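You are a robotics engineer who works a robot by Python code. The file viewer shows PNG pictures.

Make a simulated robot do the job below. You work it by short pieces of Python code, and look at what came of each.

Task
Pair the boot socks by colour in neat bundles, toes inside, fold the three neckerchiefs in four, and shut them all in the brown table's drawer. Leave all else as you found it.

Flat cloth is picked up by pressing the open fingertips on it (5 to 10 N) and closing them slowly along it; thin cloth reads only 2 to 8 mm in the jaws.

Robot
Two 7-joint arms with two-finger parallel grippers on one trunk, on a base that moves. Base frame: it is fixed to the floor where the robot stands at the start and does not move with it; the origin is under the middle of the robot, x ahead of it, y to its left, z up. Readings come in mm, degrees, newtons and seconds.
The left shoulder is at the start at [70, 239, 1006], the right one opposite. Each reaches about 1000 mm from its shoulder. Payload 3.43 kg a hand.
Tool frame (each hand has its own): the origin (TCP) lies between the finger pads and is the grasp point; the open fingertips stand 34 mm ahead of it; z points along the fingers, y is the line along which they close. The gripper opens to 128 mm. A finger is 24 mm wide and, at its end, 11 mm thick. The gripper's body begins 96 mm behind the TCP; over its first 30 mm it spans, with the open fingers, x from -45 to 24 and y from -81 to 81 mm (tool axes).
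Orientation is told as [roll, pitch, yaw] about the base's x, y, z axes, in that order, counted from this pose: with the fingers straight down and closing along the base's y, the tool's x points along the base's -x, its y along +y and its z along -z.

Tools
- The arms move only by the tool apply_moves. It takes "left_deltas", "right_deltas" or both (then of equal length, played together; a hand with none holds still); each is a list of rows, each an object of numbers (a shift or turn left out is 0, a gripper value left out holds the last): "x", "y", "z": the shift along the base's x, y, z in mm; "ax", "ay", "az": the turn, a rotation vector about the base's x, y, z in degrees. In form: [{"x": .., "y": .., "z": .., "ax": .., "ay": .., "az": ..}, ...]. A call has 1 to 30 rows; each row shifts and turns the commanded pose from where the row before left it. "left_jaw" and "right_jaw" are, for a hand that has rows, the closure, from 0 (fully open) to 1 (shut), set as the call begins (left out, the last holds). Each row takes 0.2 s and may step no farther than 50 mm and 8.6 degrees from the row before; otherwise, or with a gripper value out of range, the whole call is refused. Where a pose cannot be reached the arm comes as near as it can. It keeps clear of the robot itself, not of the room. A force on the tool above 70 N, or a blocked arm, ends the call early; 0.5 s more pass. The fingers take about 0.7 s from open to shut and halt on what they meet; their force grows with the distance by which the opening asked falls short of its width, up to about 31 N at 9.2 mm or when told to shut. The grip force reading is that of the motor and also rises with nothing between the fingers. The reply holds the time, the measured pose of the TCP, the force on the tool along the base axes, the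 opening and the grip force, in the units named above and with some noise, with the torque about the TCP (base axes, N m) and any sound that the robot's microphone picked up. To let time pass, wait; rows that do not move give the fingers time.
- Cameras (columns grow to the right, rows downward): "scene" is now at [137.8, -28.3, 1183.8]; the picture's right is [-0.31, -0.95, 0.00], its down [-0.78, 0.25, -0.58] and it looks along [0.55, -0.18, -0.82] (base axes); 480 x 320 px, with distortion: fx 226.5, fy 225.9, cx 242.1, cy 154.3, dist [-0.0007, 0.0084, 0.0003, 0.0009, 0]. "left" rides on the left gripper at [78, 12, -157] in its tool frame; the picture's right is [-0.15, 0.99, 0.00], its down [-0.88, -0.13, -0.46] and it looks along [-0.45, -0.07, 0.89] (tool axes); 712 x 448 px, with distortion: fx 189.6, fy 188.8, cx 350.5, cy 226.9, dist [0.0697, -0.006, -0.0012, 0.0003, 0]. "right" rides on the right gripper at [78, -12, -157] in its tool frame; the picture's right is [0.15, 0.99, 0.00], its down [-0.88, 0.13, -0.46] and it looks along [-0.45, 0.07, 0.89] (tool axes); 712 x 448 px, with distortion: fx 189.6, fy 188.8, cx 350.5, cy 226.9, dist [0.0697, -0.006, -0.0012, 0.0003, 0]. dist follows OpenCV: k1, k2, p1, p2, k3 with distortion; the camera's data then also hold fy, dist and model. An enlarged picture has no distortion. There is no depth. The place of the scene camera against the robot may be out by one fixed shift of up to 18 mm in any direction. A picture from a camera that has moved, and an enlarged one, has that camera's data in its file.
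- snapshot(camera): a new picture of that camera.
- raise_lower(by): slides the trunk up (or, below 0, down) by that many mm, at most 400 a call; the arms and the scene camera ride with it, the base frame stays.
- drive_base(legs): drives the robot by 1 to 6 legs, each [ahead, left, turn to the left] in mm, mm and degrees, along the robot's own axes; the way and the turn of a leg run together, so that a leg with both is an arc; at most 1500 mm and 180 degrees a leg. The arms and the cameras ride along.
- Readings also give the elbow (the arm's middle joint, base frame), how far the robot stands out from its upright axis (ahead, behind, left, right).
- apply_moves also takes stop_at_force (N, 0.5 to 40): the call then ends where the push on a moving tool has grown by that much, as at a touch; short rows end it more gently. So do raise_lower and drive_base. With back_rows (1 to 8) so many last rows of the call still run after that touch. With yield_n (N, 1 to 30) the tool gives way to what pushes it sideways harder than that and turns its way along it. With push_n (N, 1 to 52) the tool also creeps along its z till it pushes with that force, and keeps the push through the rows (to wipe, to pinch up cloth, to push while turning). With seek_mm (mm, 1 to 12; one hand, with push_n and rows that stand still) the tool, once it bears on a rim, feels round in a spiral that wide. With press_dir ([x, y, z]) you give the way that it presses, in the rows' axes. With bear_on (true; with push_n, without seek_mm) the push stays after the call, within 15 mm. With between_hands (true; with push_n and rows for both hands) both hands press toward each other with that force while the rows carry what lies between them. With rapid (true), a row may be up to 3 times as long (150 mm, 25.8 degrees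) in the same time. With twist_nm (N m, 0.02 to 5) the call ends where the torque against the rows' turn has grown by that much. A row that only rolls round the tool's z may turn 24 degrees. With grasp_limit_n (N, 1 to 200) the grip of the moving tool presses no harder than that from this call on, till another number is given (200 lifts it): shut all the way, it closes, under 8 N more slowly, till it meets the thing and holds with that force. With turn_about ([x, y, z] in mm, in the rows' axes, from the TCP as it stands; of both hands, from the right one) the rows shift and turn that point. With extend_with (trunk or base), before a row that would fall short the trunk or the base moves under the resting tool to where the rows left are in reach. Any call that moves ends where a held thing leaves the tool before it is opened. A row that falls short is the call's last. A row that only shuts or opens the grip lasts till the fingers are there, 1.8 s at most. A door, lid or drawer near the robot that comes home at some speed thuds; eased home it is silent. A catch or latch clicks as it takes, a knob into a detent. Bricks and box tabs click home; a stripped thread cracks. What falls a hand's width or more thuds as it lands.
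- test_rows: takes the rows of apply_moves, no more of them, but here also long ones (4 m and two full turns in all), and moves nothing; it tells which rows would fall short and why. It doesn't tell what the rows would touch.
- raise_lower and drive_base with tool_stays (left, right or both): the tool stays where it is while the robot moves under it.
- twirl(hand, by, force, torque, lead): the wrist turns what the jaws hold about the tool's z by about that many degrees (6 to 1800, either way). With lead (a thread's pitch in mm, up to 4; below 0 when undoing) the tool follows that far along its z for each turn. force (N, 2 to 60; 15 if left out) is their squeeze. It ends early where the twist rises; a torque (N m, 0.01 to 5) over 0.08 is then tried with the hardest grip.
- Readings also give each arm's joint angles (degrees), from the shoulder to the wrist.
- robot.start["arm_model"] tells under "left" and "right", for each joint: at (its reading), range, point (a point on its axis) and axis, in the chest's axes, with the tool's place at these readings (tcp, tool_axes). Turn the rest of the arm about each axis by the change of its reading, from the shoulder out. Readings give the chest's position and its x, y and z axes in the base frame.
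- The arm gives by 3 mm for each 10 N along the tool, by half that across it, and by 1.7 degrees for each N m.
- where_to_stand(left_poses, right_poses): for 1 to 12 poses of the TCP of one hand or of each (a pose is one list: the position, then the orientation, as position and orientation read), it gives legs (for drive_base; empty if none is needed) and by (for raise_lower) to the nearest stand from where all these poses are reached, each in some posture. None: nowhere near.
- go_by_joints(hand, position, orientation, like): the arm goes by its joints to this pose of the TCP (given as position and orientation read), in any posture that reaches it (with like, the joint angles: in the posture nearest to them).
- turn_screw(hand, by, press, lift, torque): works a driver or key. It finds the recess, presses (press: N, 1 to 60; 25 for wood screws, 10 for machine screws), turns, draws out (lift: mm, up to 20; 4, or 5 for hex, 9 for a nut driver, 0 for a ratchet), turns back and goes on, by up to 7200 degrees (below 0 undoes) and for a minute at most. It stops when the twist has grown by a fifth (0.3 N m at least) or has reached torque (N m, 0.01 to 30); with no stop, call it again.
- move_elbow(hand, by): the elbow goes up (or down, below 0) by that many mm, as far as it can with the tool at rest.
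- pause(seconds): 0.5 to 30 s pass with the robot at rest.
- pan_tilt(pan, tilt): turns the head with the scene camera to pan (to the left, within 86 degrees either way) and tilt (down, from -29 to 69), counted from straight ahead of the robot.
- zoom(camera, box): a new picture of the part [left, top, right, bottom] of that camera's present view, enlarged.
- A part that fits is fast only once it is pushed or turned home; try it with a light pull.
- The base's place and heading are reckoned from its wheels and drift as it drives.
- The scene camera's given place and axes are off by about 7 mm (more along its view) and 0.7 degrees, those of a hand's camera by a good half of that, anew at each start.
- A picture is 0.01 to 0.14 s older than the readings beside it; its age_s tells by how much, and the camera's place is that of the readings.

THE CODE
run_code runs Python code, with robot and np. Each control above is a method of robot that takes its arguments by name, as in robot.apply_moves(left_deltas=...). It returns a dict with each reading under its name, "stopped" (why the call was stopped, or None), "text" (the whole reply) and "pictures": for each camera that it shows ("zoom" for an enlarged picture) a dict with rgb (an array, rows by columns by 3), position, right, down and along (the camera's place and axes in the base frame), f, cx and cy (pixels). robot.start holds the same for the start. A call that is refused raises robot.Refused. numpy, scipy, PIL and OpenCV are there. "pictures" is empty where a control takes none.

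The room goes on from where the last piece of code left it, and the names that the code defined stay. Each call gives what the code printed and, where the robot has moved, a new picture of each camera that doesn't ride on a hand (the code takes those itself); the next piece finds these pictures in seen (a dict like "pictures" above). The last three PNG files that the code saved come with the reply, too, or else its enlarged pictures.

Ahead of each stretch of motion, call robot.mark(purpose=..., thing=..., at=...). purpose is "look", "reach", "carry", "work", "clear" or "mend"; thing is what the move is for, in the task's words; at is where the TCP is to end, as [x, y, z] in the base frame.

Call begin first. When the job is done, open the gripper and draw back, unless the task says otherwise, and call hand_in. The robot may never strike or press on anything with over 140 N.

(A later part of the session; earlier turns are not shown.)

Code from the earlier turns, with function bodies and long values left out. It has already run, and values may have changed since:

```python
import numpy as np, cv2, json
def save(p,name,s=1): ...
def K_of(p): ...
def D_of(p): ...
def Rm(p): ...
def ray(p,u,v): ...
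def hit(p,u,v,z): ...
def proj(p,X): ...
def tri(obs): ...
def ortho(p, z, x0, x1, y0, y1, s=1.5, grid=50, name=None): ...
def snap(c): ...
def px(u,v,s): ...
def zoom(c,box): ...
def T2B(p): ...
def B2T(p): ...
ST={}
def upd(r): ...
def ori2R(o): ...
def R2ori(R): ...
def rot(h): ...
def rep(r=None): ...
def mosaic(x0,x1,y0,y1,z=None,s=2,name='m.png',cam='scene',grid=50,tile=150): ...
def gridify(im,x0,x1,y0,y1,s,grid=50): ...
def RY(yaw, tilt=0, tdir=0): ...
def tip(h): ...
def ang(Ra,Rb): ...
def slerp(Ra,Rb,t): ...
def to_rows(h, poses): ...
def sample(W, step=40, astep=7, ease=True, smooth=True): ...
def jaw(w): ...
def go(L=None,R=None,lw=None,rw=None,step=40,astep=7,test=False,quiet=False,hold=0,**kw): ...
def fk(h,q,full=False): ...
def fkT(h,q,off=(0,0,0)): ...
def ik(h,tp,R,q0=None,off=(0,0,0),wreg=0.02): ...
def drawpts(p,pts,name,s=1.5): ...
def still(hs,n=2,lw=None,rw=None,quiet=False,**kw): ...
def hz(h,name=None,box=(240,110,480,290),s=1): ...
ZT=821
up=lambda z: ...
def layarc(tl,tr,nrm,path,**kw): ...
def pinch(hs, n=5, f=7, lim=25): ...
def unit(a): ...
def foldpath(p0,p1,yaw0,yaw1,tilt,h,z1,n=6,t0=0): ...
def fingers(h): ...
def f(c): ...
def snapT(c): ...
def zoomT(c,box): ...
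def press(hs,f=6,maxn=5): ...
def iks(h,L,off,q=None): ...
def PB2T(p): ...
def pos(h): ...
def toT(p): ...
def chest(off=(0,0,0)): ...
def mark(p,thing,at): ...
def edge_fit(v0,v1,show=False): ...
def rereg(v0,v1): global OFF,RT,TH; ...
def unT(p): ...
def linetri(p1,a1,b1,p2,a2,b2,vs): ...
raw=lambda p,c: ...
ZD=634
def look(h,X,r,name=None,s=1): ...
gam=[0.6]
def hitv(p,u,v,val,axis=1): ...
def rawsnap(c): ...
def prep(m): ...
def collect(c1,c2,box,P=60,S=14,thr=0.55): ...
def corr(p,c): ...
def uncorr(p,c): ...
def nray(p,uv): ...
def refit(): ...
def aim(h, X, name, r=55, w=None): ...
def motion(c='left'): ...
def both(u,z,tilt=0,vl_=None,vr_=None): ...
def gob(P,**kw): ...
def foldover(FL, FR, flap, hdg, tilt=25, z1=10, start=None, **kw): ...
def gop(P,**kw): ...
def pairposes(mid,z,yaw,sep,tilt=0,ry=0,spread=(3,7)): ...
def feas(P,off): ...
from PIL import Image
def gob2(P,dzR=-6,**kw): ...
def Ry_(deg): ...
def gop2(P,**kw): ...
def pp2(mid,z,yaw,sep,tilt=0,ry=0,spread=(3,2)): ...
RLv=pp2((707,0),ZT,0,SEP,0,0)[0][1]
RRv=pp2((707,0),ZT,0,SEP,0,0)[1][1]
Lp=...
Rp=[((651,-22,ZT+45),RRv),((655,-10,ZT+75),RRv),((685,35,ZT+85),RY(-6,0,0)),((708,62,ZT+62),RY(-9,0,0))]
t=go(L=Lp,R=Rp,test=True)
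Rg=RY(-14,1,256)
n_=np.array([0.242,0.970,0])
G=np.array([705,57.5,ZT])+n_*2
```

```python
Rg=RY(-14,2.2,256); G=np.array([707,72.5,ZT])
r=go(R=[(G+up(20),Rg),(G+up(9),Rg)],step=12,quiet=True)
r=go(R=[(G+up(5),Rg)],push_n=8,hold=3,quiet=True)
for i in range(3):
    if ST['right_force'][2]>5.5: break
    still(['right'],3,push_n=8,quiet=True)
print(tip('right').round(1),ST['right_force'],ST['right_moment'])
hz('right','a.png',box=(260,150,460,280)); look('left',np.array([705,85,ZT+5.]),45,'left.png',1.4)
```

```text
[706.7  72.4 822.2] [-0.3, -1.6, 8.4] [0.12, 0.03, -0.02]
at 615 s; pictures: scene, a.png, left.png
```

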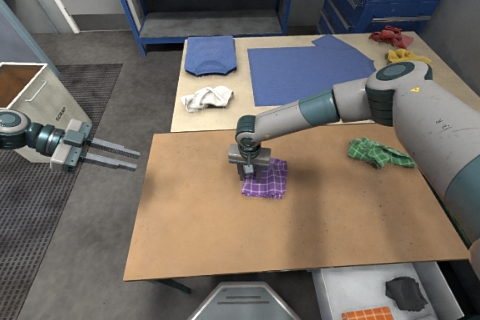

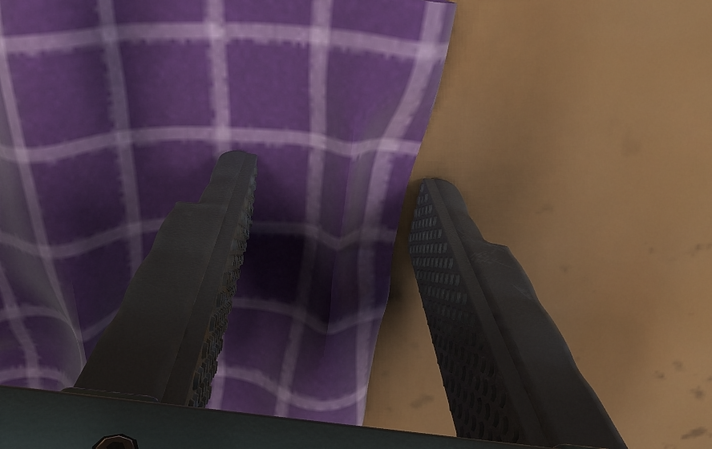

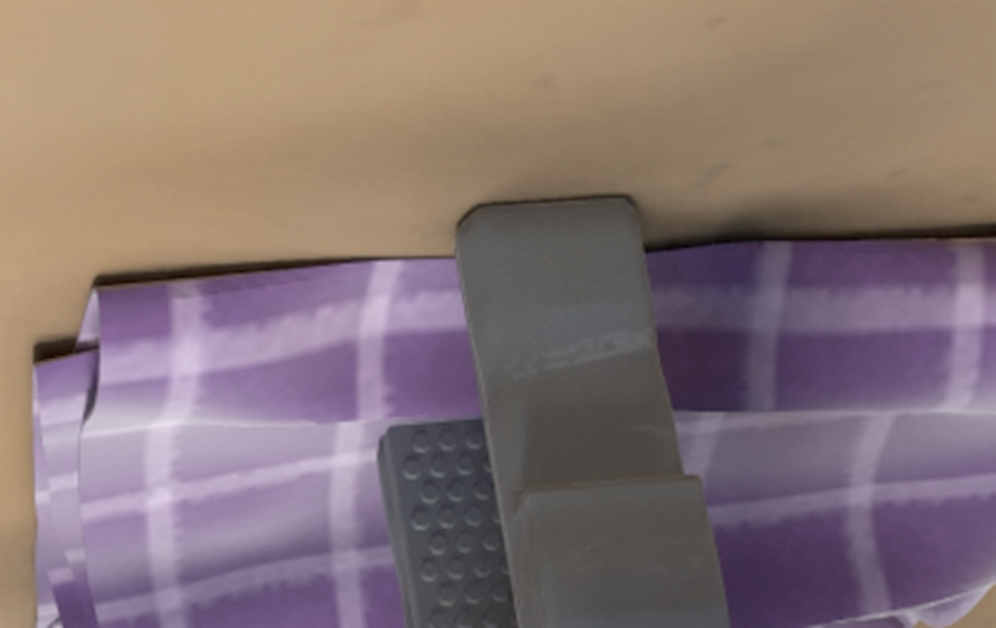

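```python
r=still(['right'],6,rw=0,push_n=8,grasp_limit_n=31)
hz('right','right.png',box=(260,150,460,280)); look('scene',np.array([670,55,ZT+10.]),85,'s.png',2.2); look('left',np.array([705,85,ZT+10.]),60,'left.png',1.4)
```

```text
> right joints allow a turn about the tool's z of: [300.0, -80.0]
left [ 669.2  428.1 1046.2] [  2.3 -55.1 -92.9] F [ 1.9 -4.4  2.7] w 29.5 g 0.0 q [62, 74, -87, 102, 139, -51, -93] elb [ 388.  764. 1316.]
right [707.6  74.4 856.9] [ -2.3  -0.2 -14.1] F [-0.7  0.2  7.6] w 2.9 g 30.7 q [77, 12, -119, 87, -103, 61, -86] elb [ 624. -191. 1274.]
t 616.6 chest [ 163.  132. 1384.] base [111.9, 170.5, 14.4]
at 617 s; pictures: scene, right.png, s.png, left.png
```

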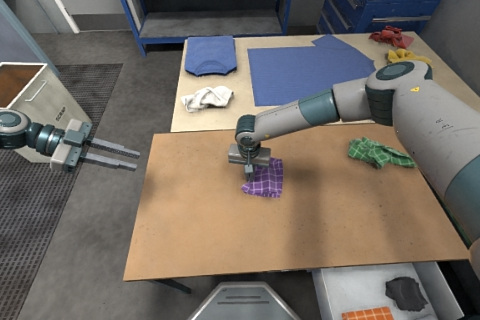

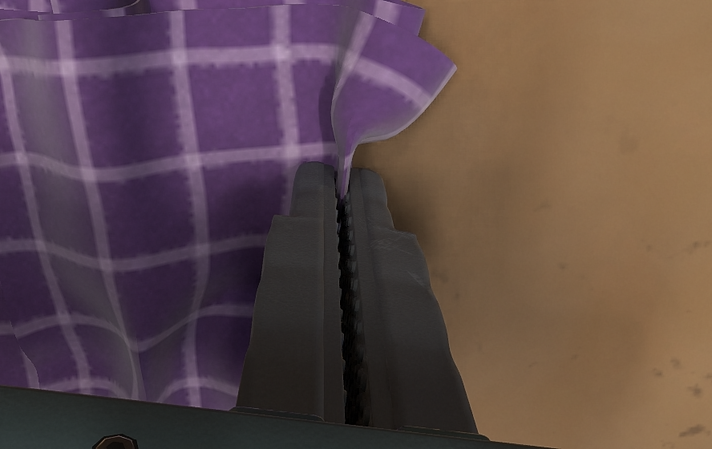

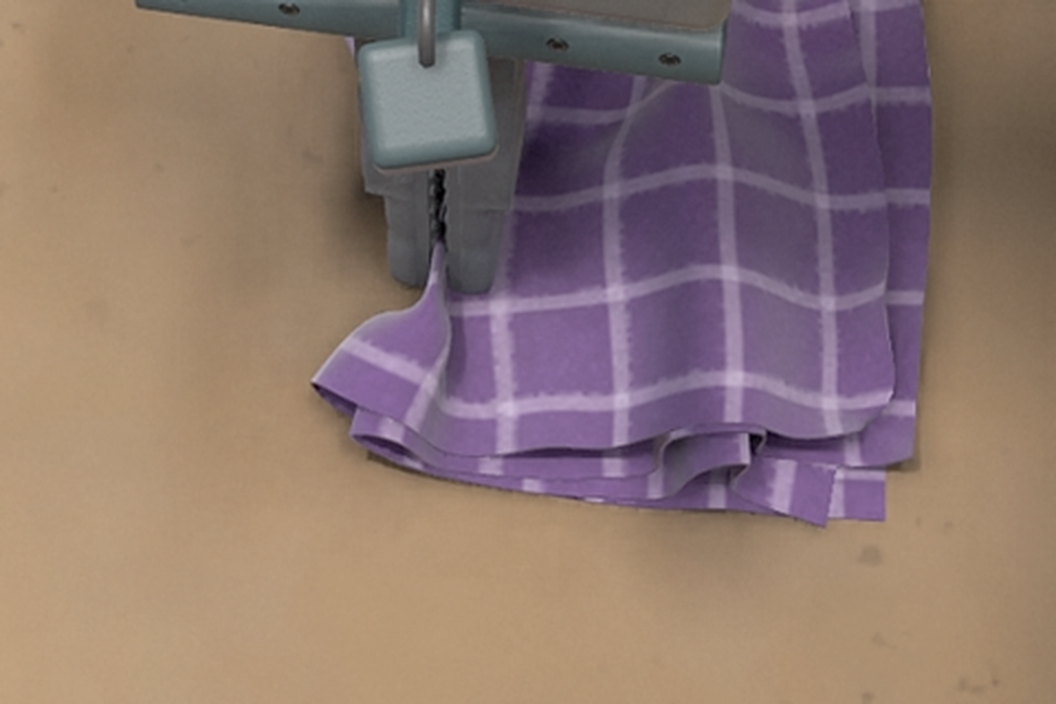

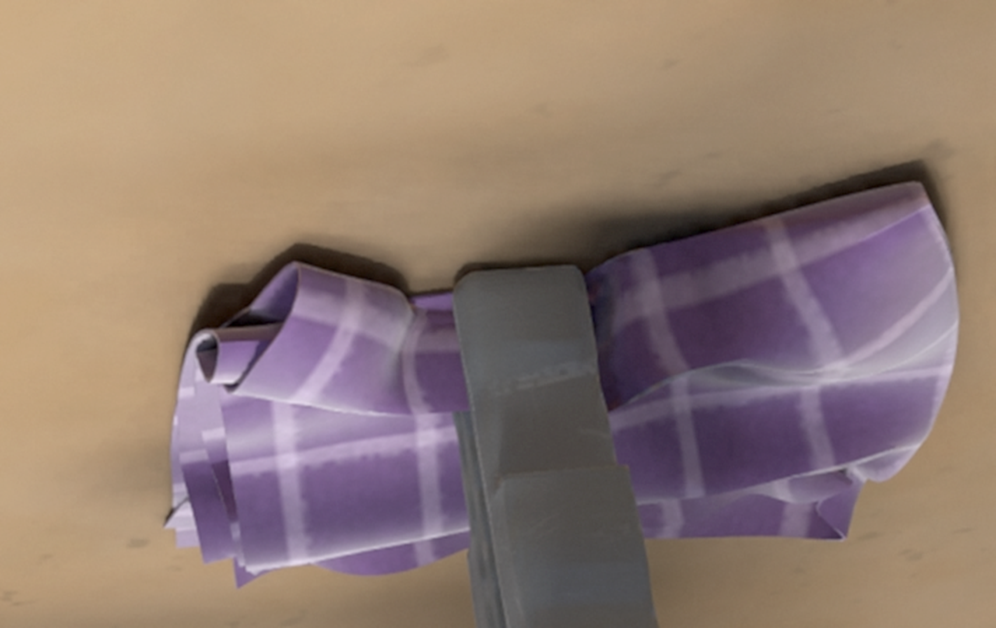

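```python
mark('carry','purple neckerchief',(690,10,ZT+224))
r=go(R=[((704,62,ZT+50),RY(-14,0,0)),((695,30,ZT+120),RY(-14,0,0)),((685,5,ZT+185),RY(-16,0,0))],step=20,hold=2)
X=tip('right')-up(75)
look('scene',X,110,'s.png',2.2); look('left',X,110,'left.png',1.4); look('right',X,100,'right.png',1.4)
```

```text
> right joints allow a turn about the tool's z of: [250.0, -90.0]
left [ 669.4  428.  1046.2] [  2.3 -55.2 -92.8] F [ 2.6 -4.5  2.8] w 29.5 g 0.0 q [61, 74, -87, 102, 139, -51, -93] elb [ 388.  764. 1317.]
right [ 684.9    3.7 1036.6] [  0.   -0.2 -16.2] F [-0.3 -0.3 -0.2] w 2.5 g 31.2 q [94, 27, -113, 112, -95, 69, -82] elb [ 603. -301. 1399.]
t 619.3 chest [ 164.  132. 1385.] base [111.9, 170.5, 14.4]
at 620 s; pictures: scene, s.png, left.png, right.png
```

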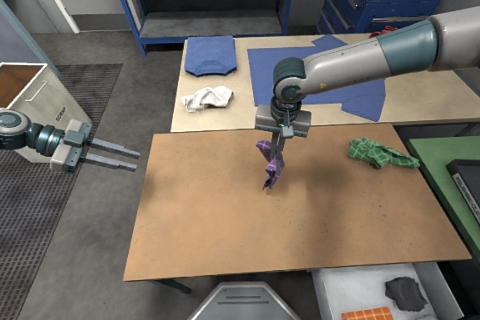

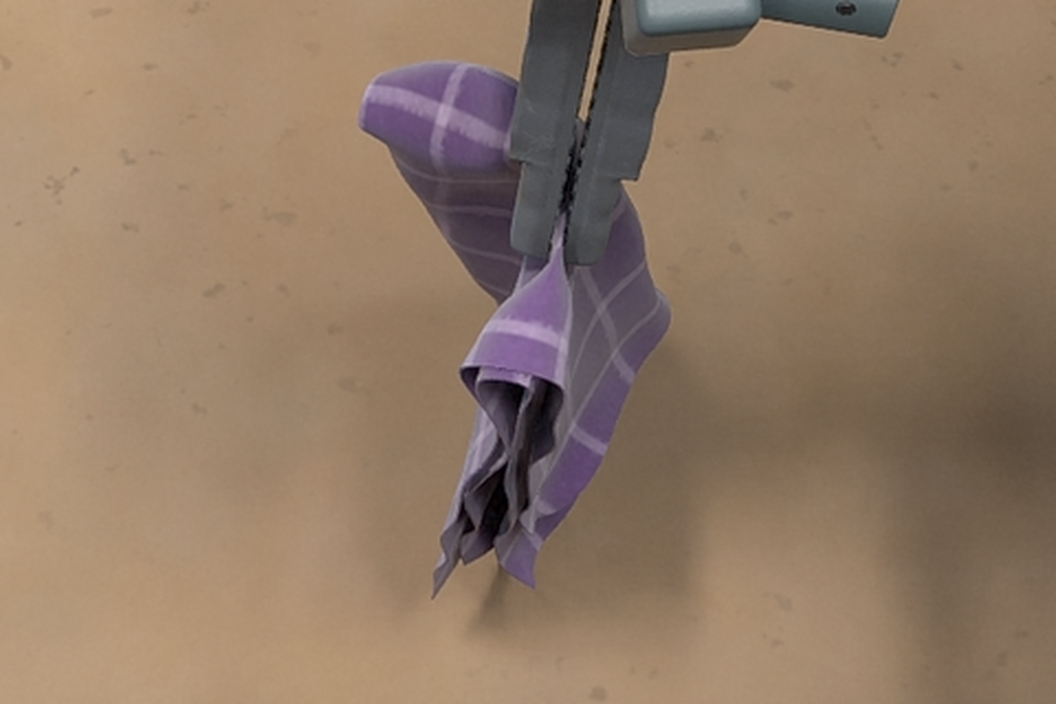

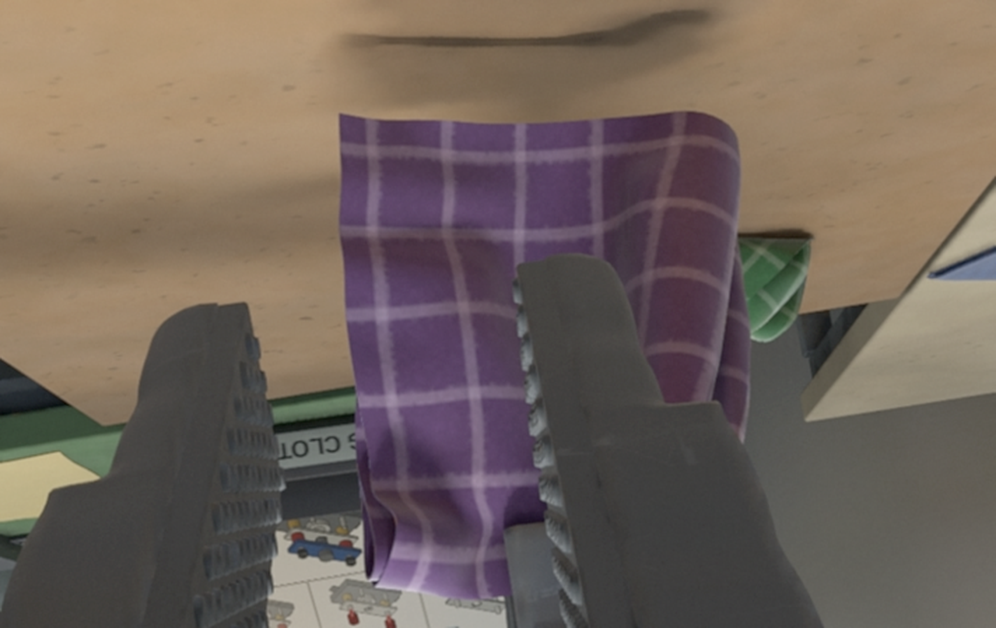

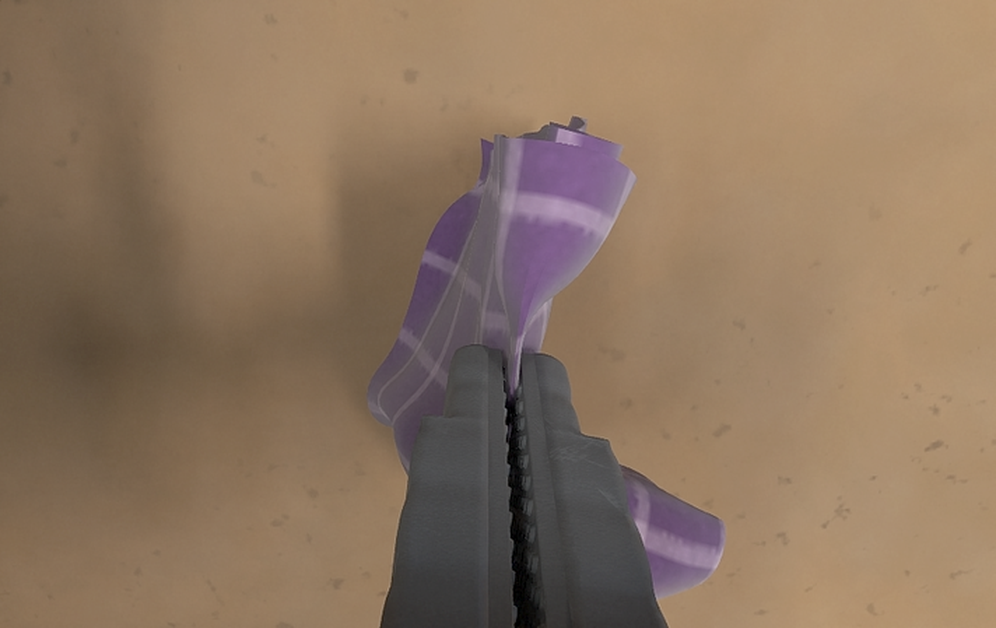

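```python
Rp=[((590,-110,1008),RY(-70,12,60)),((450,-215,1008),RY(-130,32,80)),((300,-235,1000),RY(-172,42,90)),((215,-225,900),RY(-180,38,90)),((207,-222,840),RY(-180,34,90))]
ext=[((207,-250,795),RY(-180,30,90)),((207,-300,745),RY(-180,28,90)),((207,-340,665),RY(-180,28,90))]
t=go(R=Rp+ext,test=True,step=60,astep=12)
print(ST['head pan, tilt'])
```

```text
22 rows: every row is in reach
[0.0, 55.1]
at 621 s; pictures: scene
```

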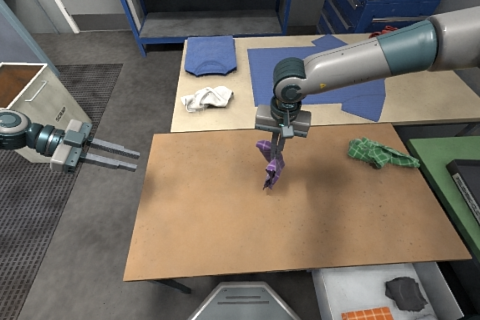

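```python
r=robot.pan_tilt(pan=-50,tilt=62); upd(r)
mark('carry','purple neckerchief',(207,-241,868))
r=go(R=Rp,step=30,astep=7,hold=3)
p=snapT('scene'); Image.fromarray(p['rgb']).resize((1200,800),Image.LANCZOS).save('s.png')
mosaic(70,400,-520,-120,z=ZD+6,s=2,cam='right',name='right.png',grid=25)
```

```text
> right joints allow a turn about the tool's z of: [160.0, -220.0]
left [ 668.8  427.  1046.8] [  2.3 -55.1 -92.8] F [ 1.9 -4.7  2.4] w 29.5 g 0.1 q [61, 74, -87, 102, 139, -51, -94] elb [ 390.  762. 1318.]
right [ 206.7 -242.6  869. ] [-34.7   0.  179.9] F [-2.  -0.4  0.5] w 2.5 g 31.2 q [46, 91, -135, 125, -96, 2, 4] elb [ 193. -540. 1358.]
t 630.4 chest [ 161.  130. 1387.] base [111.9, 170.5, 14.4]
at 630 s; pictures: scene, s.png, right.png
```

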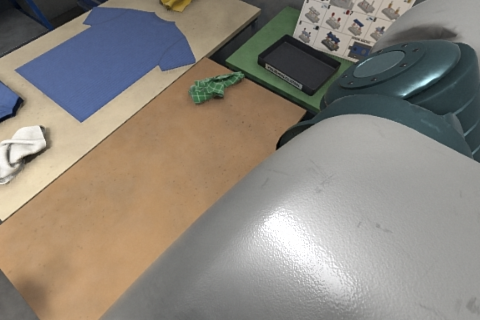

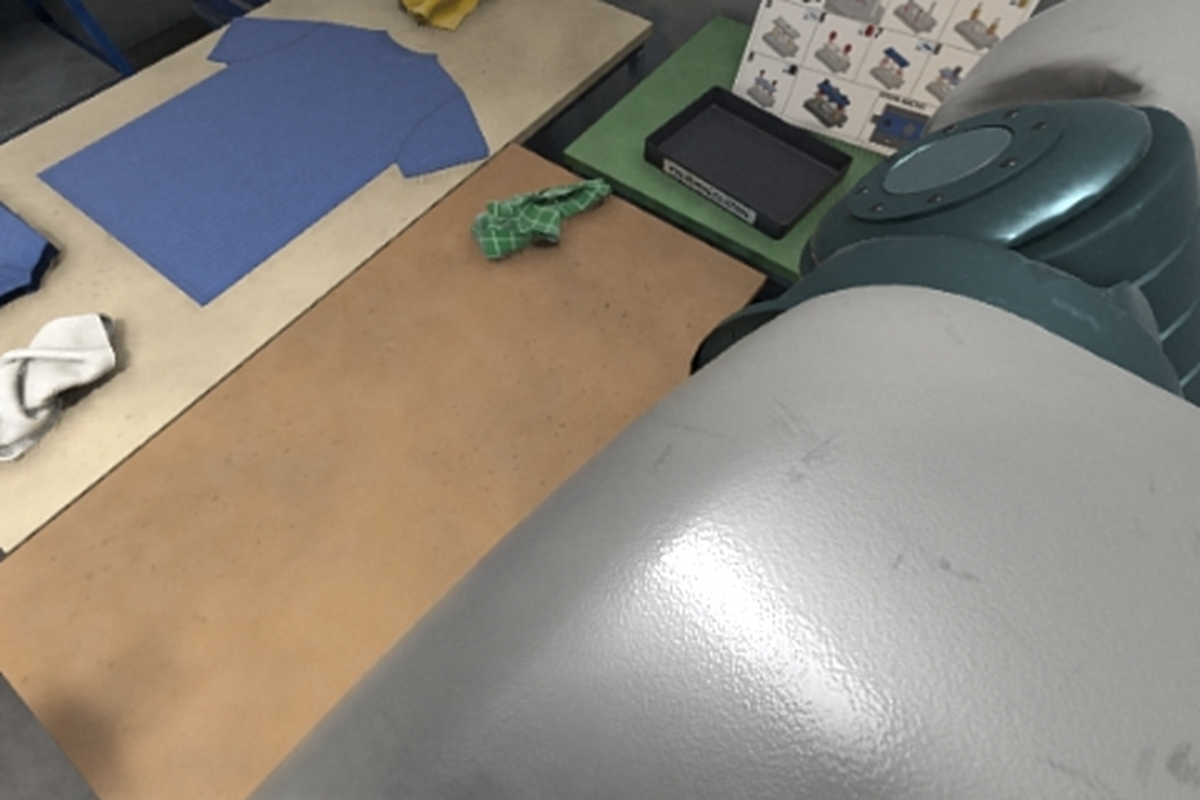

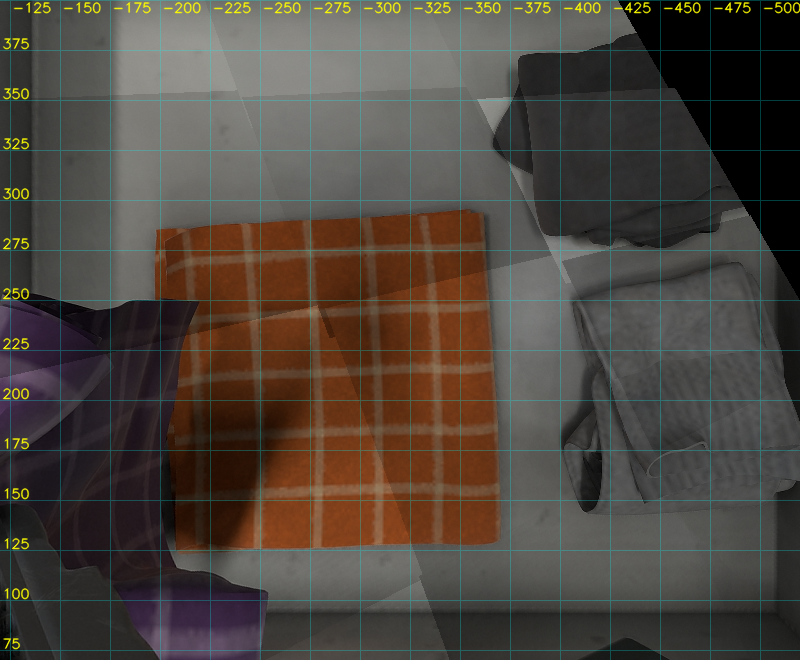

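```python
mark('carry','purple neckerchief',(210,-360,692))
r=go(R=[((210,-186,802),RY(-178,32,90))],step=14,hold=3)
look('right',np.array([200,-200,680.]),110,'right.png',1.5)
```

```text
> right joints allow a turn about the tool's z of: [210.0, -240.0]
left [ 668.9  427.1 1046.9] [  2.3 -55.1 -92.8] F [ 1.9 -5.1  2.5] w 29.5 g 0.0 q [92, 76, -116, 106, 146, -50, -94] elb [ 393.  767. 1318.]
right [ 210.9 -205.2  832. ] [ -32.     0.3 -178.1] F [-1.8 -1.2  0.2] w 2.5 g 30.6 q [58, 90, -147, 135, -165, 13, 72] elb [ 196. -540. 1295.]
t 636.4 chest [ 161.  130. 1327.] base [111.9, 170.5, 14.4]
at 636 s; pictures: scene, right.png
```

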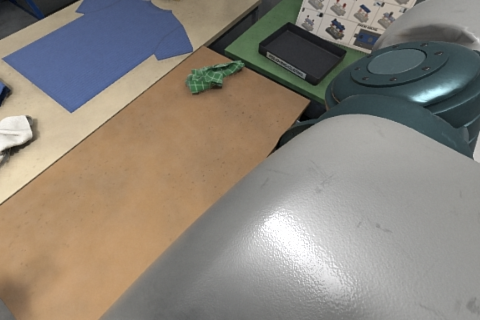

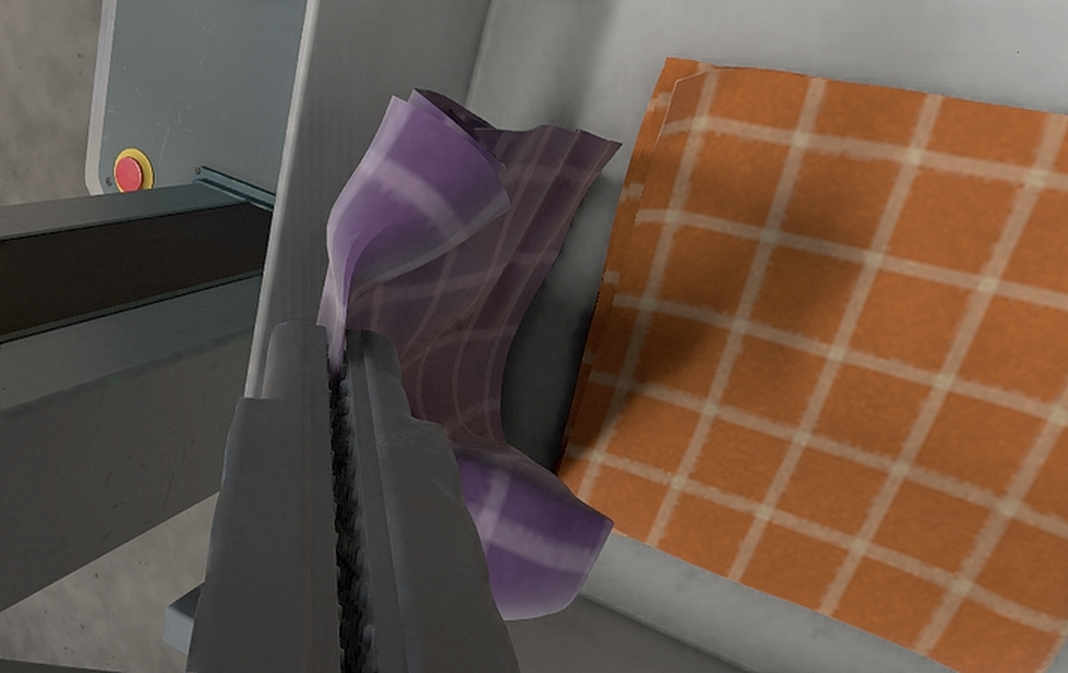

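```python
Rp=[((215,-203,785),RY(-178,32,90)),((218,-243,767),RY(-178,30,90)),((218,-285,733),RY(-178,28,90))]
t=go(R=Rp,test=True)
r=go(R=Rp,step=14,hold=1)
look('right',np.array([200,-240,660.]),120,'right.png',1.5)
```

```text
5 rows: every row is in reach
  > right joints allow a turn about the tool's z of: [140.0, -240.0]
left [ 668.9  426.9 1046.8] [  2.3 -55.1 -92.8] F [ 1.9 -5.3  2.1] w 29.5 g 0.1 q [93, 76, -115, 106, 146, -51, -92] elb [ 390.  768. 1310.]
right [ 217.7 -298.9  762.3] [ -27.4    1.6 -178.2] F [-2.4 -0.7  0.5] w 2.5 g 30.9 q [51, 89, -139, 119, -135, 2, 41] elb [ 200. -541. 1282.]
t 640.6 chest [ 161.  130. 1317.] base [111.9, 170.5, 14.4]
at 641 s; pictures: scene, right.png
```

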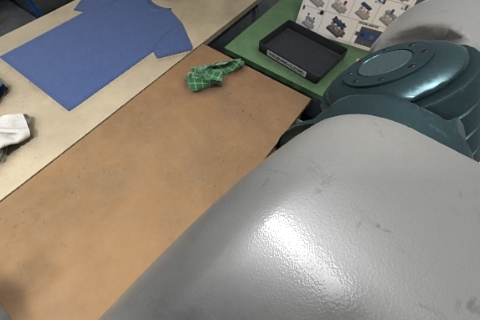

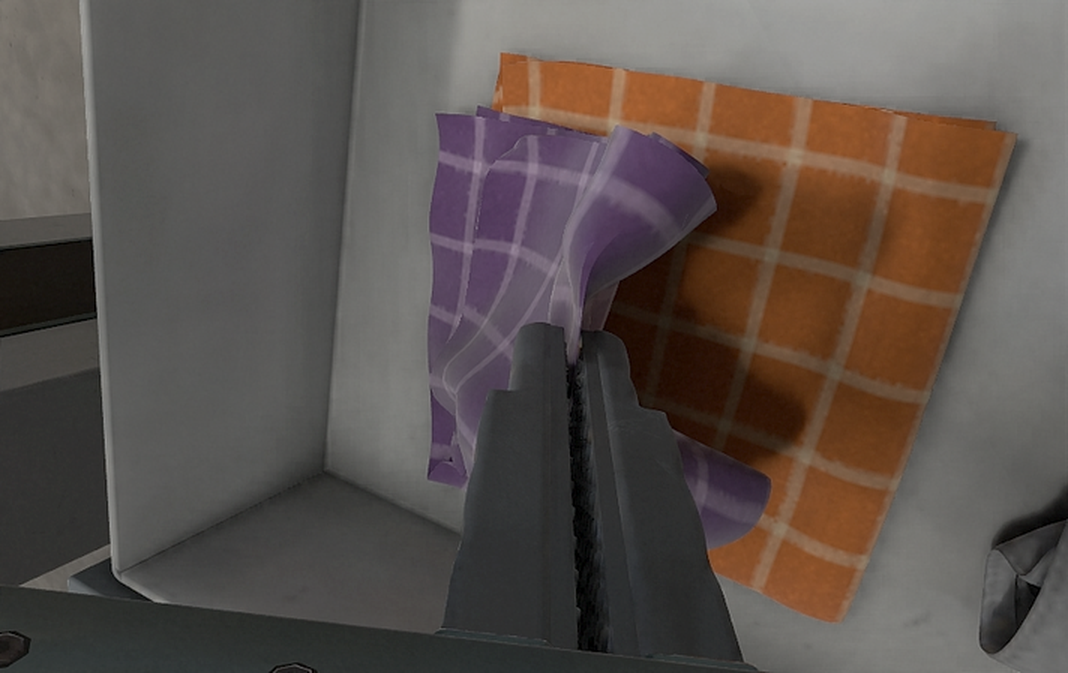

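```python
Rp=[((220,-312,698),RY(-178,30,90)),((221,-327,667),RY(-178,30,90))]
t=go(R=Rp,test=True)
r=go(R=Rp,step=12,hold=1)
look('right',np.array([200,-270,650.]),120,'right.png',1.5)
```

```text
3 rows: every row is in reach
  > right joints allow a turn about the tool's z of: [110.0, -240.0]
left [ 668.8  426.8 1046.8] [  2.3 -55.1 -92.8] F [ 2.6 -4.6  2.2] w 29.5 g 0.1 q [98, 76, -120, 107, 147, -51, -92] elb [ 390.  768. 1310.]
right [ 216.2 -337.9  704.7] [ -29.1    4.  -180. ] F [-1.8 -0.9  0. ] w 2.5 g 30.7 q [3, 85, -94, 105, -165, -9, 70] elb [ 198. -536. 1238.]
t 647.0 chest [ 161.  130. 1308.] base [111.9, 170.5, 14.4]
at 647 s; pictures: scene, right.png
```

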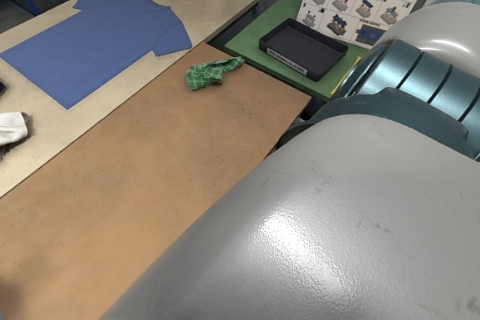

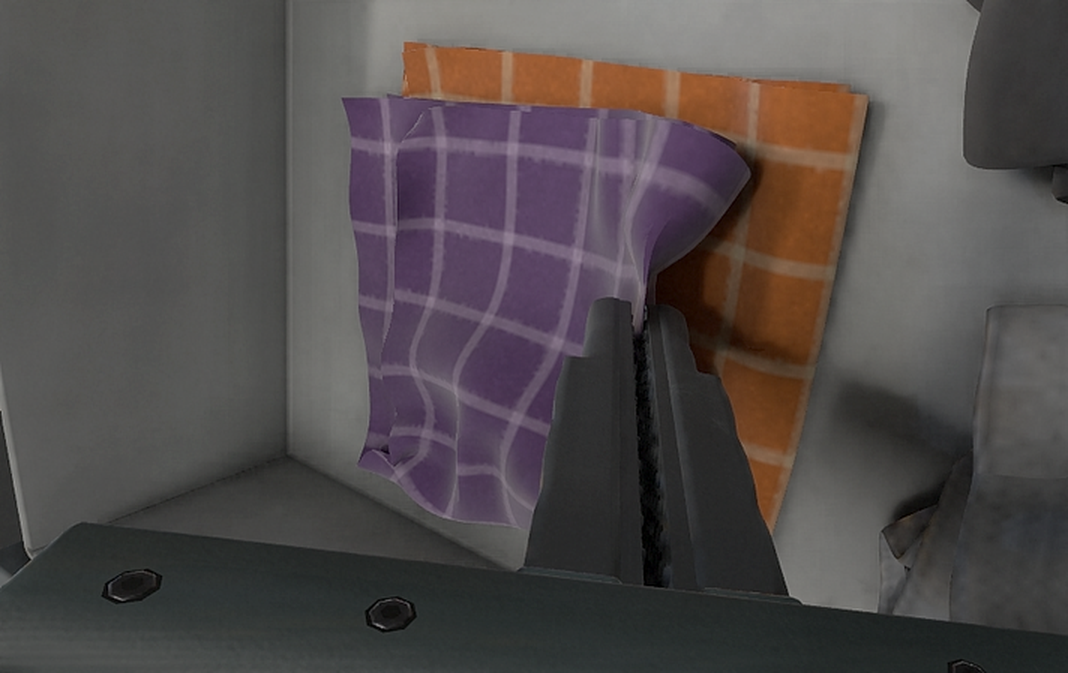

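```python
mark('clear','purple neckerchief',(235,-375,850))
still(['right'],3,rw=22,quiet=True)
T=tip('right')
Rp=[(T+np.array([0,-14,16]),RY(-178,27,90)),((226,-350,750),RY(-174,20,90)),((240,-355,830),RY(-165,16,80))]
t=go(R=Rp,test=True)
r=go(R=Rp,step=20,hold=1)
mosaic(70,330,-420,-140,z=ZD+18,s=3,cam='right',name='right.png',grid=25)
mosaic(680,900,-620,-300,z=ZT+12,s=3.5,cam='scene',name='s.png',grid=25)
```

```text
6 rows: right hand would fall short: row 2, 3, 4, 5, 6 (row 2: joint 3, 5 at its end (1 is at the shoulder); short by 29.0 mm and 3.0 degrees; another posture of the arm reaches the last pose; with extend_with the robot looks for a place from which the rows are in reach)
  > right hand out of reach, approached as far as the arm can: row 3 (row 3: joint 3, 5 at its end (1 is at the shoulder); short by 19.0 mm and 2.0 degrees)
  > right joints allow a turn about the tool's z of: [100.0, -240.0]
left [ 668.6  427.1 1046.7] [  2.3 -55.1 -92.8] F [ 1.8 -5.6  2.4] w 29.5 g 0.1 q [99, 76, -122, 107, 148, -50, -93] elb [ 392.  768. 1315.]
right [ 220.5 -356.   720.7] [ -25.9    1.8 -177.7] F [-1.9 -0.5 -0.3] w 21.6 g 0.1 q [57, 86, -148, 107, -165, -7, 73] elb [ 222. -539. 1261.]
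t 649.0 chest [ 161.  130. 1311.] base [111.9, 170.5, 14.4]
at 649 s; pictures: scene, right.png, s.png
```

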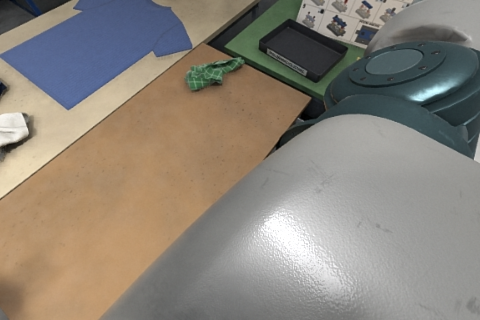

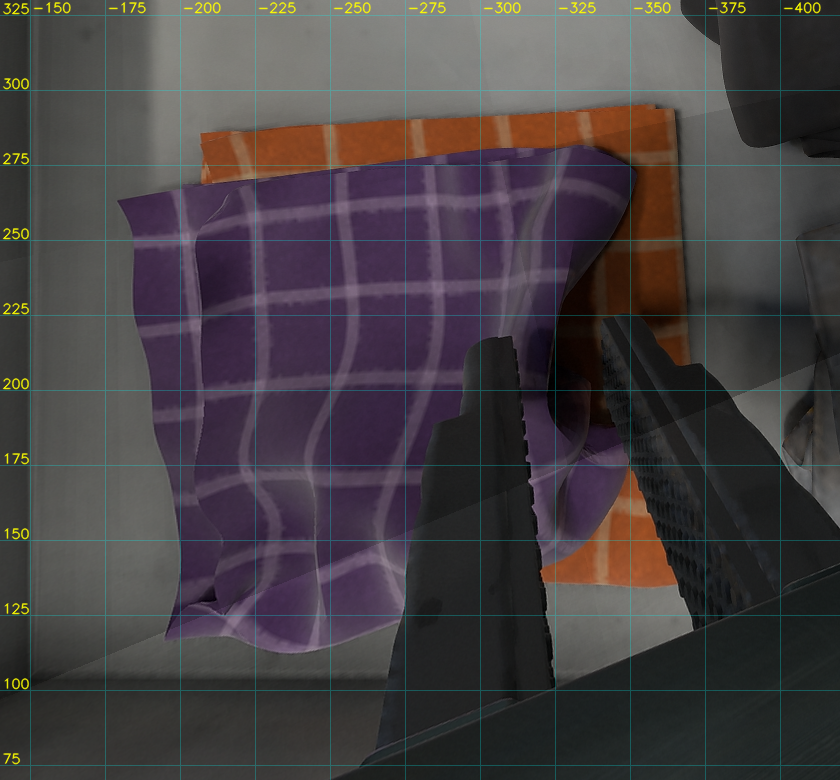

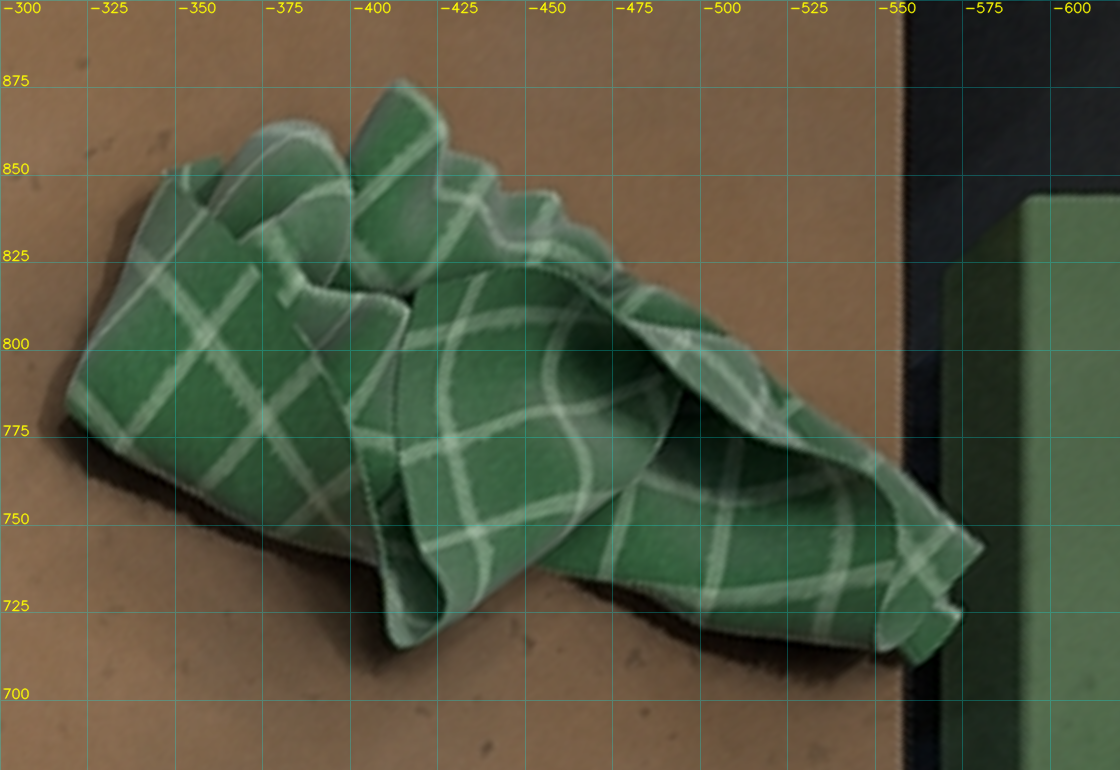

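```python
r=robot.raise_lower(by=85); rep(r)
gam[0]=0.6
look('right',np.array([195,-275,660.]),115,'right.png',1.6)
gam[0]=0.75
print(robot.start['arm_model']['right'] if False else [ (j['range']) for j in robot.start['arm_model']['right']['joints']] if 'joints' in robot.start['arm_model']['right'] else robot.start['arm_model']['right'].keys())
```

```text
left [ 669.3  427.  1131.9] [  2.3 -55.1 -92.8] F [ 1.8 -5.4  2. ] w 29.5 g 0.1 q [96, 76, -119, 106, 147, -50, -93] elb [ 392.  768. 1399.]
right [ 221.3 -356.9  804.9] [ -26.     1.8 -177.7] F [-1.9 -0.3 -0.3] w 21.6 g 0.1 q [54, 85, -145, 106, -161, -7, 69] elb [ 226. -539. 1346.]
t 650.7 chest [ 161.  130. 1400.] base [111.9, 170.5, 14.4]
dict_keys(['at', 'range', 'point', 'axis', 'slides', 'tcp', 'tool_axes'])
at 651 s; pictures: scene, right.png
```

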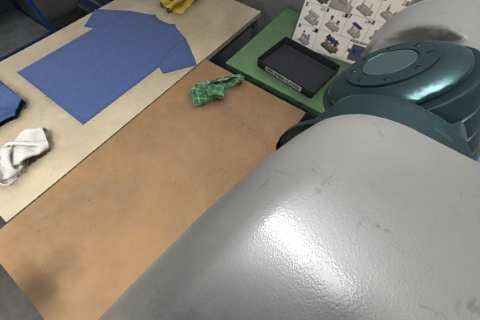

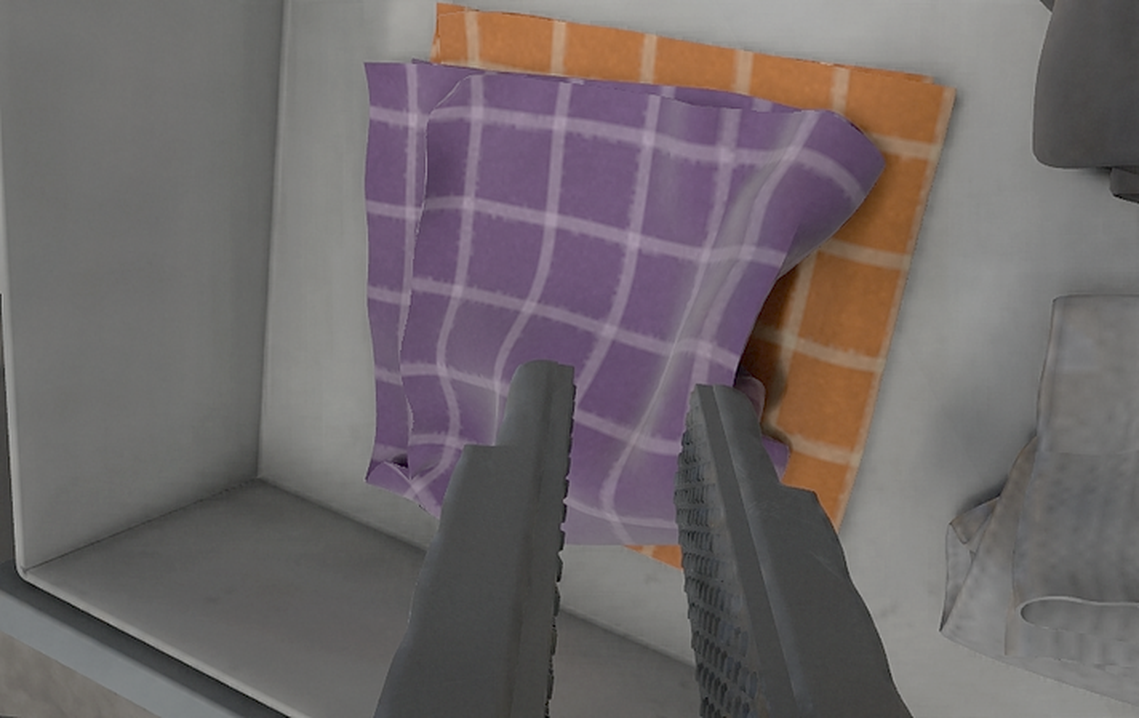

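```python
print(robot.start['arm_model']['right']['range'])
T=tip('right'); print(T)
cands={
 'a':[(T+np.array([10,0,40]),RY(-165,30,110)),((230,-330,860),RY(-120,28,120)),((200,-330,860),RY(-60,22,110)),((160,-350,800),RY(-10,10,90))],
 'b':[(T+np.array([-10,0,40]),RY(-165,30,70)),((200,-330,860),RY(-120,28,55)),((180,-330,860),RY(-60,22,50)),((160,-350,800),RY(-10,12,45))],
 'c':[(T+np.array([0,-10,40]),RY(-165,26,90)),((200,-360,860),RY(-120,22,90)),((180,-360,860),RY(-60,16,70)),((160,-360,800),RY(-10,12,45))],
}
for k,Rp in cands.items():
    print(k); t=go(R=Rp,test=True,step=40,astep=8)
```

```text
[[-66.0, 170.0], [-23.0, 147.0], [-147.0, 147.0], [2.0, 144.0], [-164.0, 164.0], [-115.0, 115.0], [-172.0, 172.0]]
[ 221.6418623  -341.9716981   774.35608145]
a
23 rows: right hand would fall short: row 1, 2, 3, 4, 5, 6, 7, 8, 14 (row 1: joint 3, 5 at its end (1 is at the shoulder); short by 11.0 mm and 4.0 degrees; another posture of the arm reaches the last pose; with extend_with the robot looks for a place from which the rows are in reach)
b
24 rows: right hand would fall short: row 20, 21, 22, 23, 24 (row 20: joint 7 at its end (1 is at the shoulder); short by 9.0 mm and 7.0 degrees; another posture of the arm reaches the last pose; with extend_with the robot looks for a place from which the rows are in reach)
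c
23 rows: right hand would fall short: row 1, 2, 3, 4, 5, 6, 7, 22 (row 1: joint 3, 5 at its end (1 is at the shoulder); short by 11.0 mm and 3.0 degrees; another posture of the arm reaches the last pose; with extend_with the robot looks for a place from which the rows are in reach)
at 651 s; pictures: scene
```

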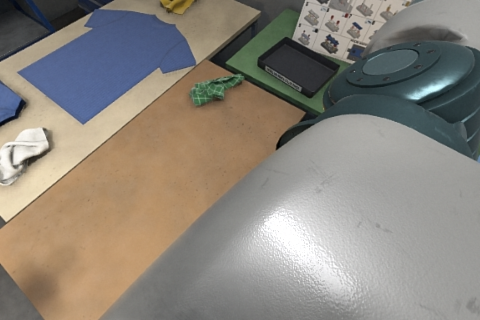

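```python
Rp=[(T+np.array([-10,0,40]),RY(-165,30,70)),((215,-345,865),RY(-125,28,52))]
t=go(R=Rp,test=True)
if 'every row' in str(t):
    mark('clear','purple neckerchief',(205,-357,895))
    r=go(R=Rp,step=25,hold=1)
    gam[0]=0.6
    look('right',np.array([175,-295,660.]),90,'right.png',1.6)
    mosaic(70,330,-420,-140,z=ZD+22,s=3,cam='right',name='m.png',grid=25)
    gam[0]=0.75
```

```text
10 rows: every row is in reach
  > right joints allow a turn about the tool's z of: [230.0, -140.0]
left [ 668.3  427.  1132.3] [  2.4 -55.1 -92.9] F [ 1.5 -4.3  2.2] w 29.5 g 0.0 q [97, 76, -119, 106, 147, -50, -93] elb [ 391.  768. 1398.]
right [ 204.1 -357.3  896. ] [   1.6   27.8 -124.7] F [-2.1 -0.6  0.1] w 21.6 g 0.1 q [26, 99, -124, 120, -102, -20, -56] elb [ 161. -537. 1429.]
t 653.4 chest [ 160.  130. 1398.] base [111.9, 170.5, 14.4]
at 653 s; pictures: scene, right.png, m.png
```

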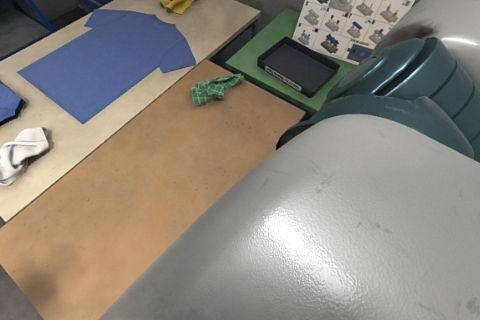

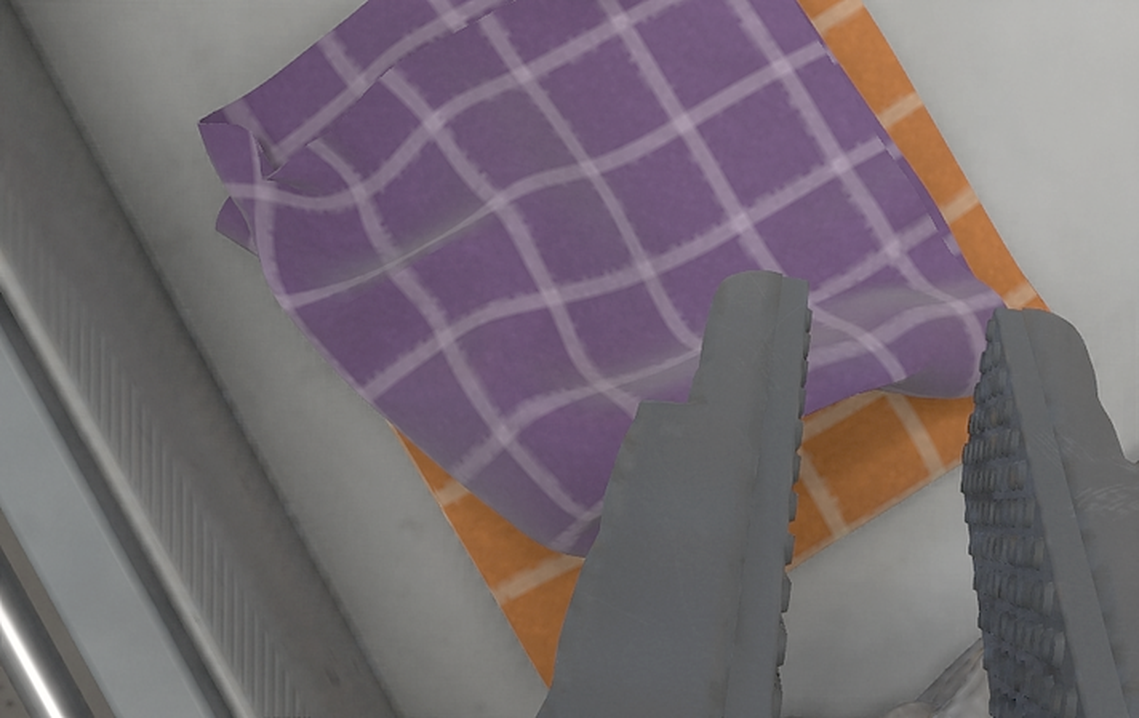

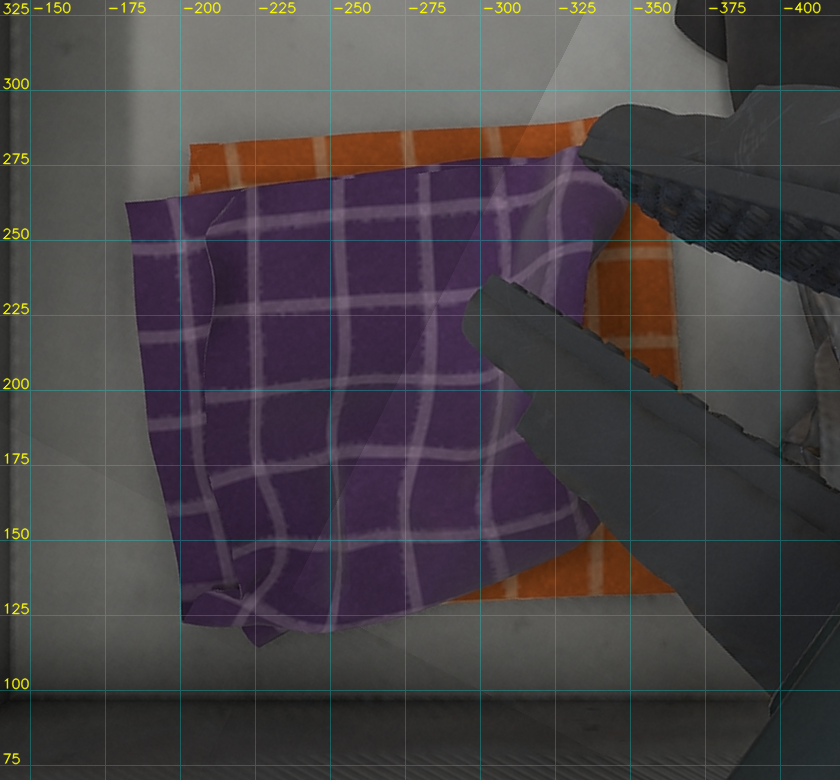

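```python
Rp=[((185,-375,800),RY(-140,18,45)),((168,-392,745),RY(-150,6,45))]
ext=[((175,-345,660),RY(-170,2,45)),((130,-370,670),RY(-230,8,180))]
t=go(R=Rp+ext,test=True)
if 'every row' in str(t):
    mark('mend','purple neckerchief',(168,-392,779))
    r=go(R=Rp,step=25,hold=1)
    gam[0]=0.6
    pr=look('right',np.array([170,-330,660.]),60,'right.png',1.6)
    mosaic(100,300,-400,-260,z=ZD+25,s=5,cam='right',name='m.png',grid=20)
    gam[0]=0.75
```

```text
18 rows: every row is in reach
  > right joints allow a turn about the tool's z of: [270.0, -90.0]
left [ 668.8  427.  1132. ] [  2.3 -55.1 -92.9] F [ 1.  -4.5  2.9] w 29.5 g 0.0 q [96, 76, -119, 106, 147, -50, -93] elb [ 391.  768. 1399.]
right [ 166.2 -394.8  778.5] [  -1.6    5.6 -150.1] F [-0.6 -0.2  0.3] w 21.6 g 0.1 q [20, 84, -121, 111, -34, -27, -90] elb [ 207. -535. 1322.]
t 655.4 chest [ 161.  130. 1399.] base [111.9, 170.5, 14.4]
at 655 s; pictures: scene, right.png, m.png
```

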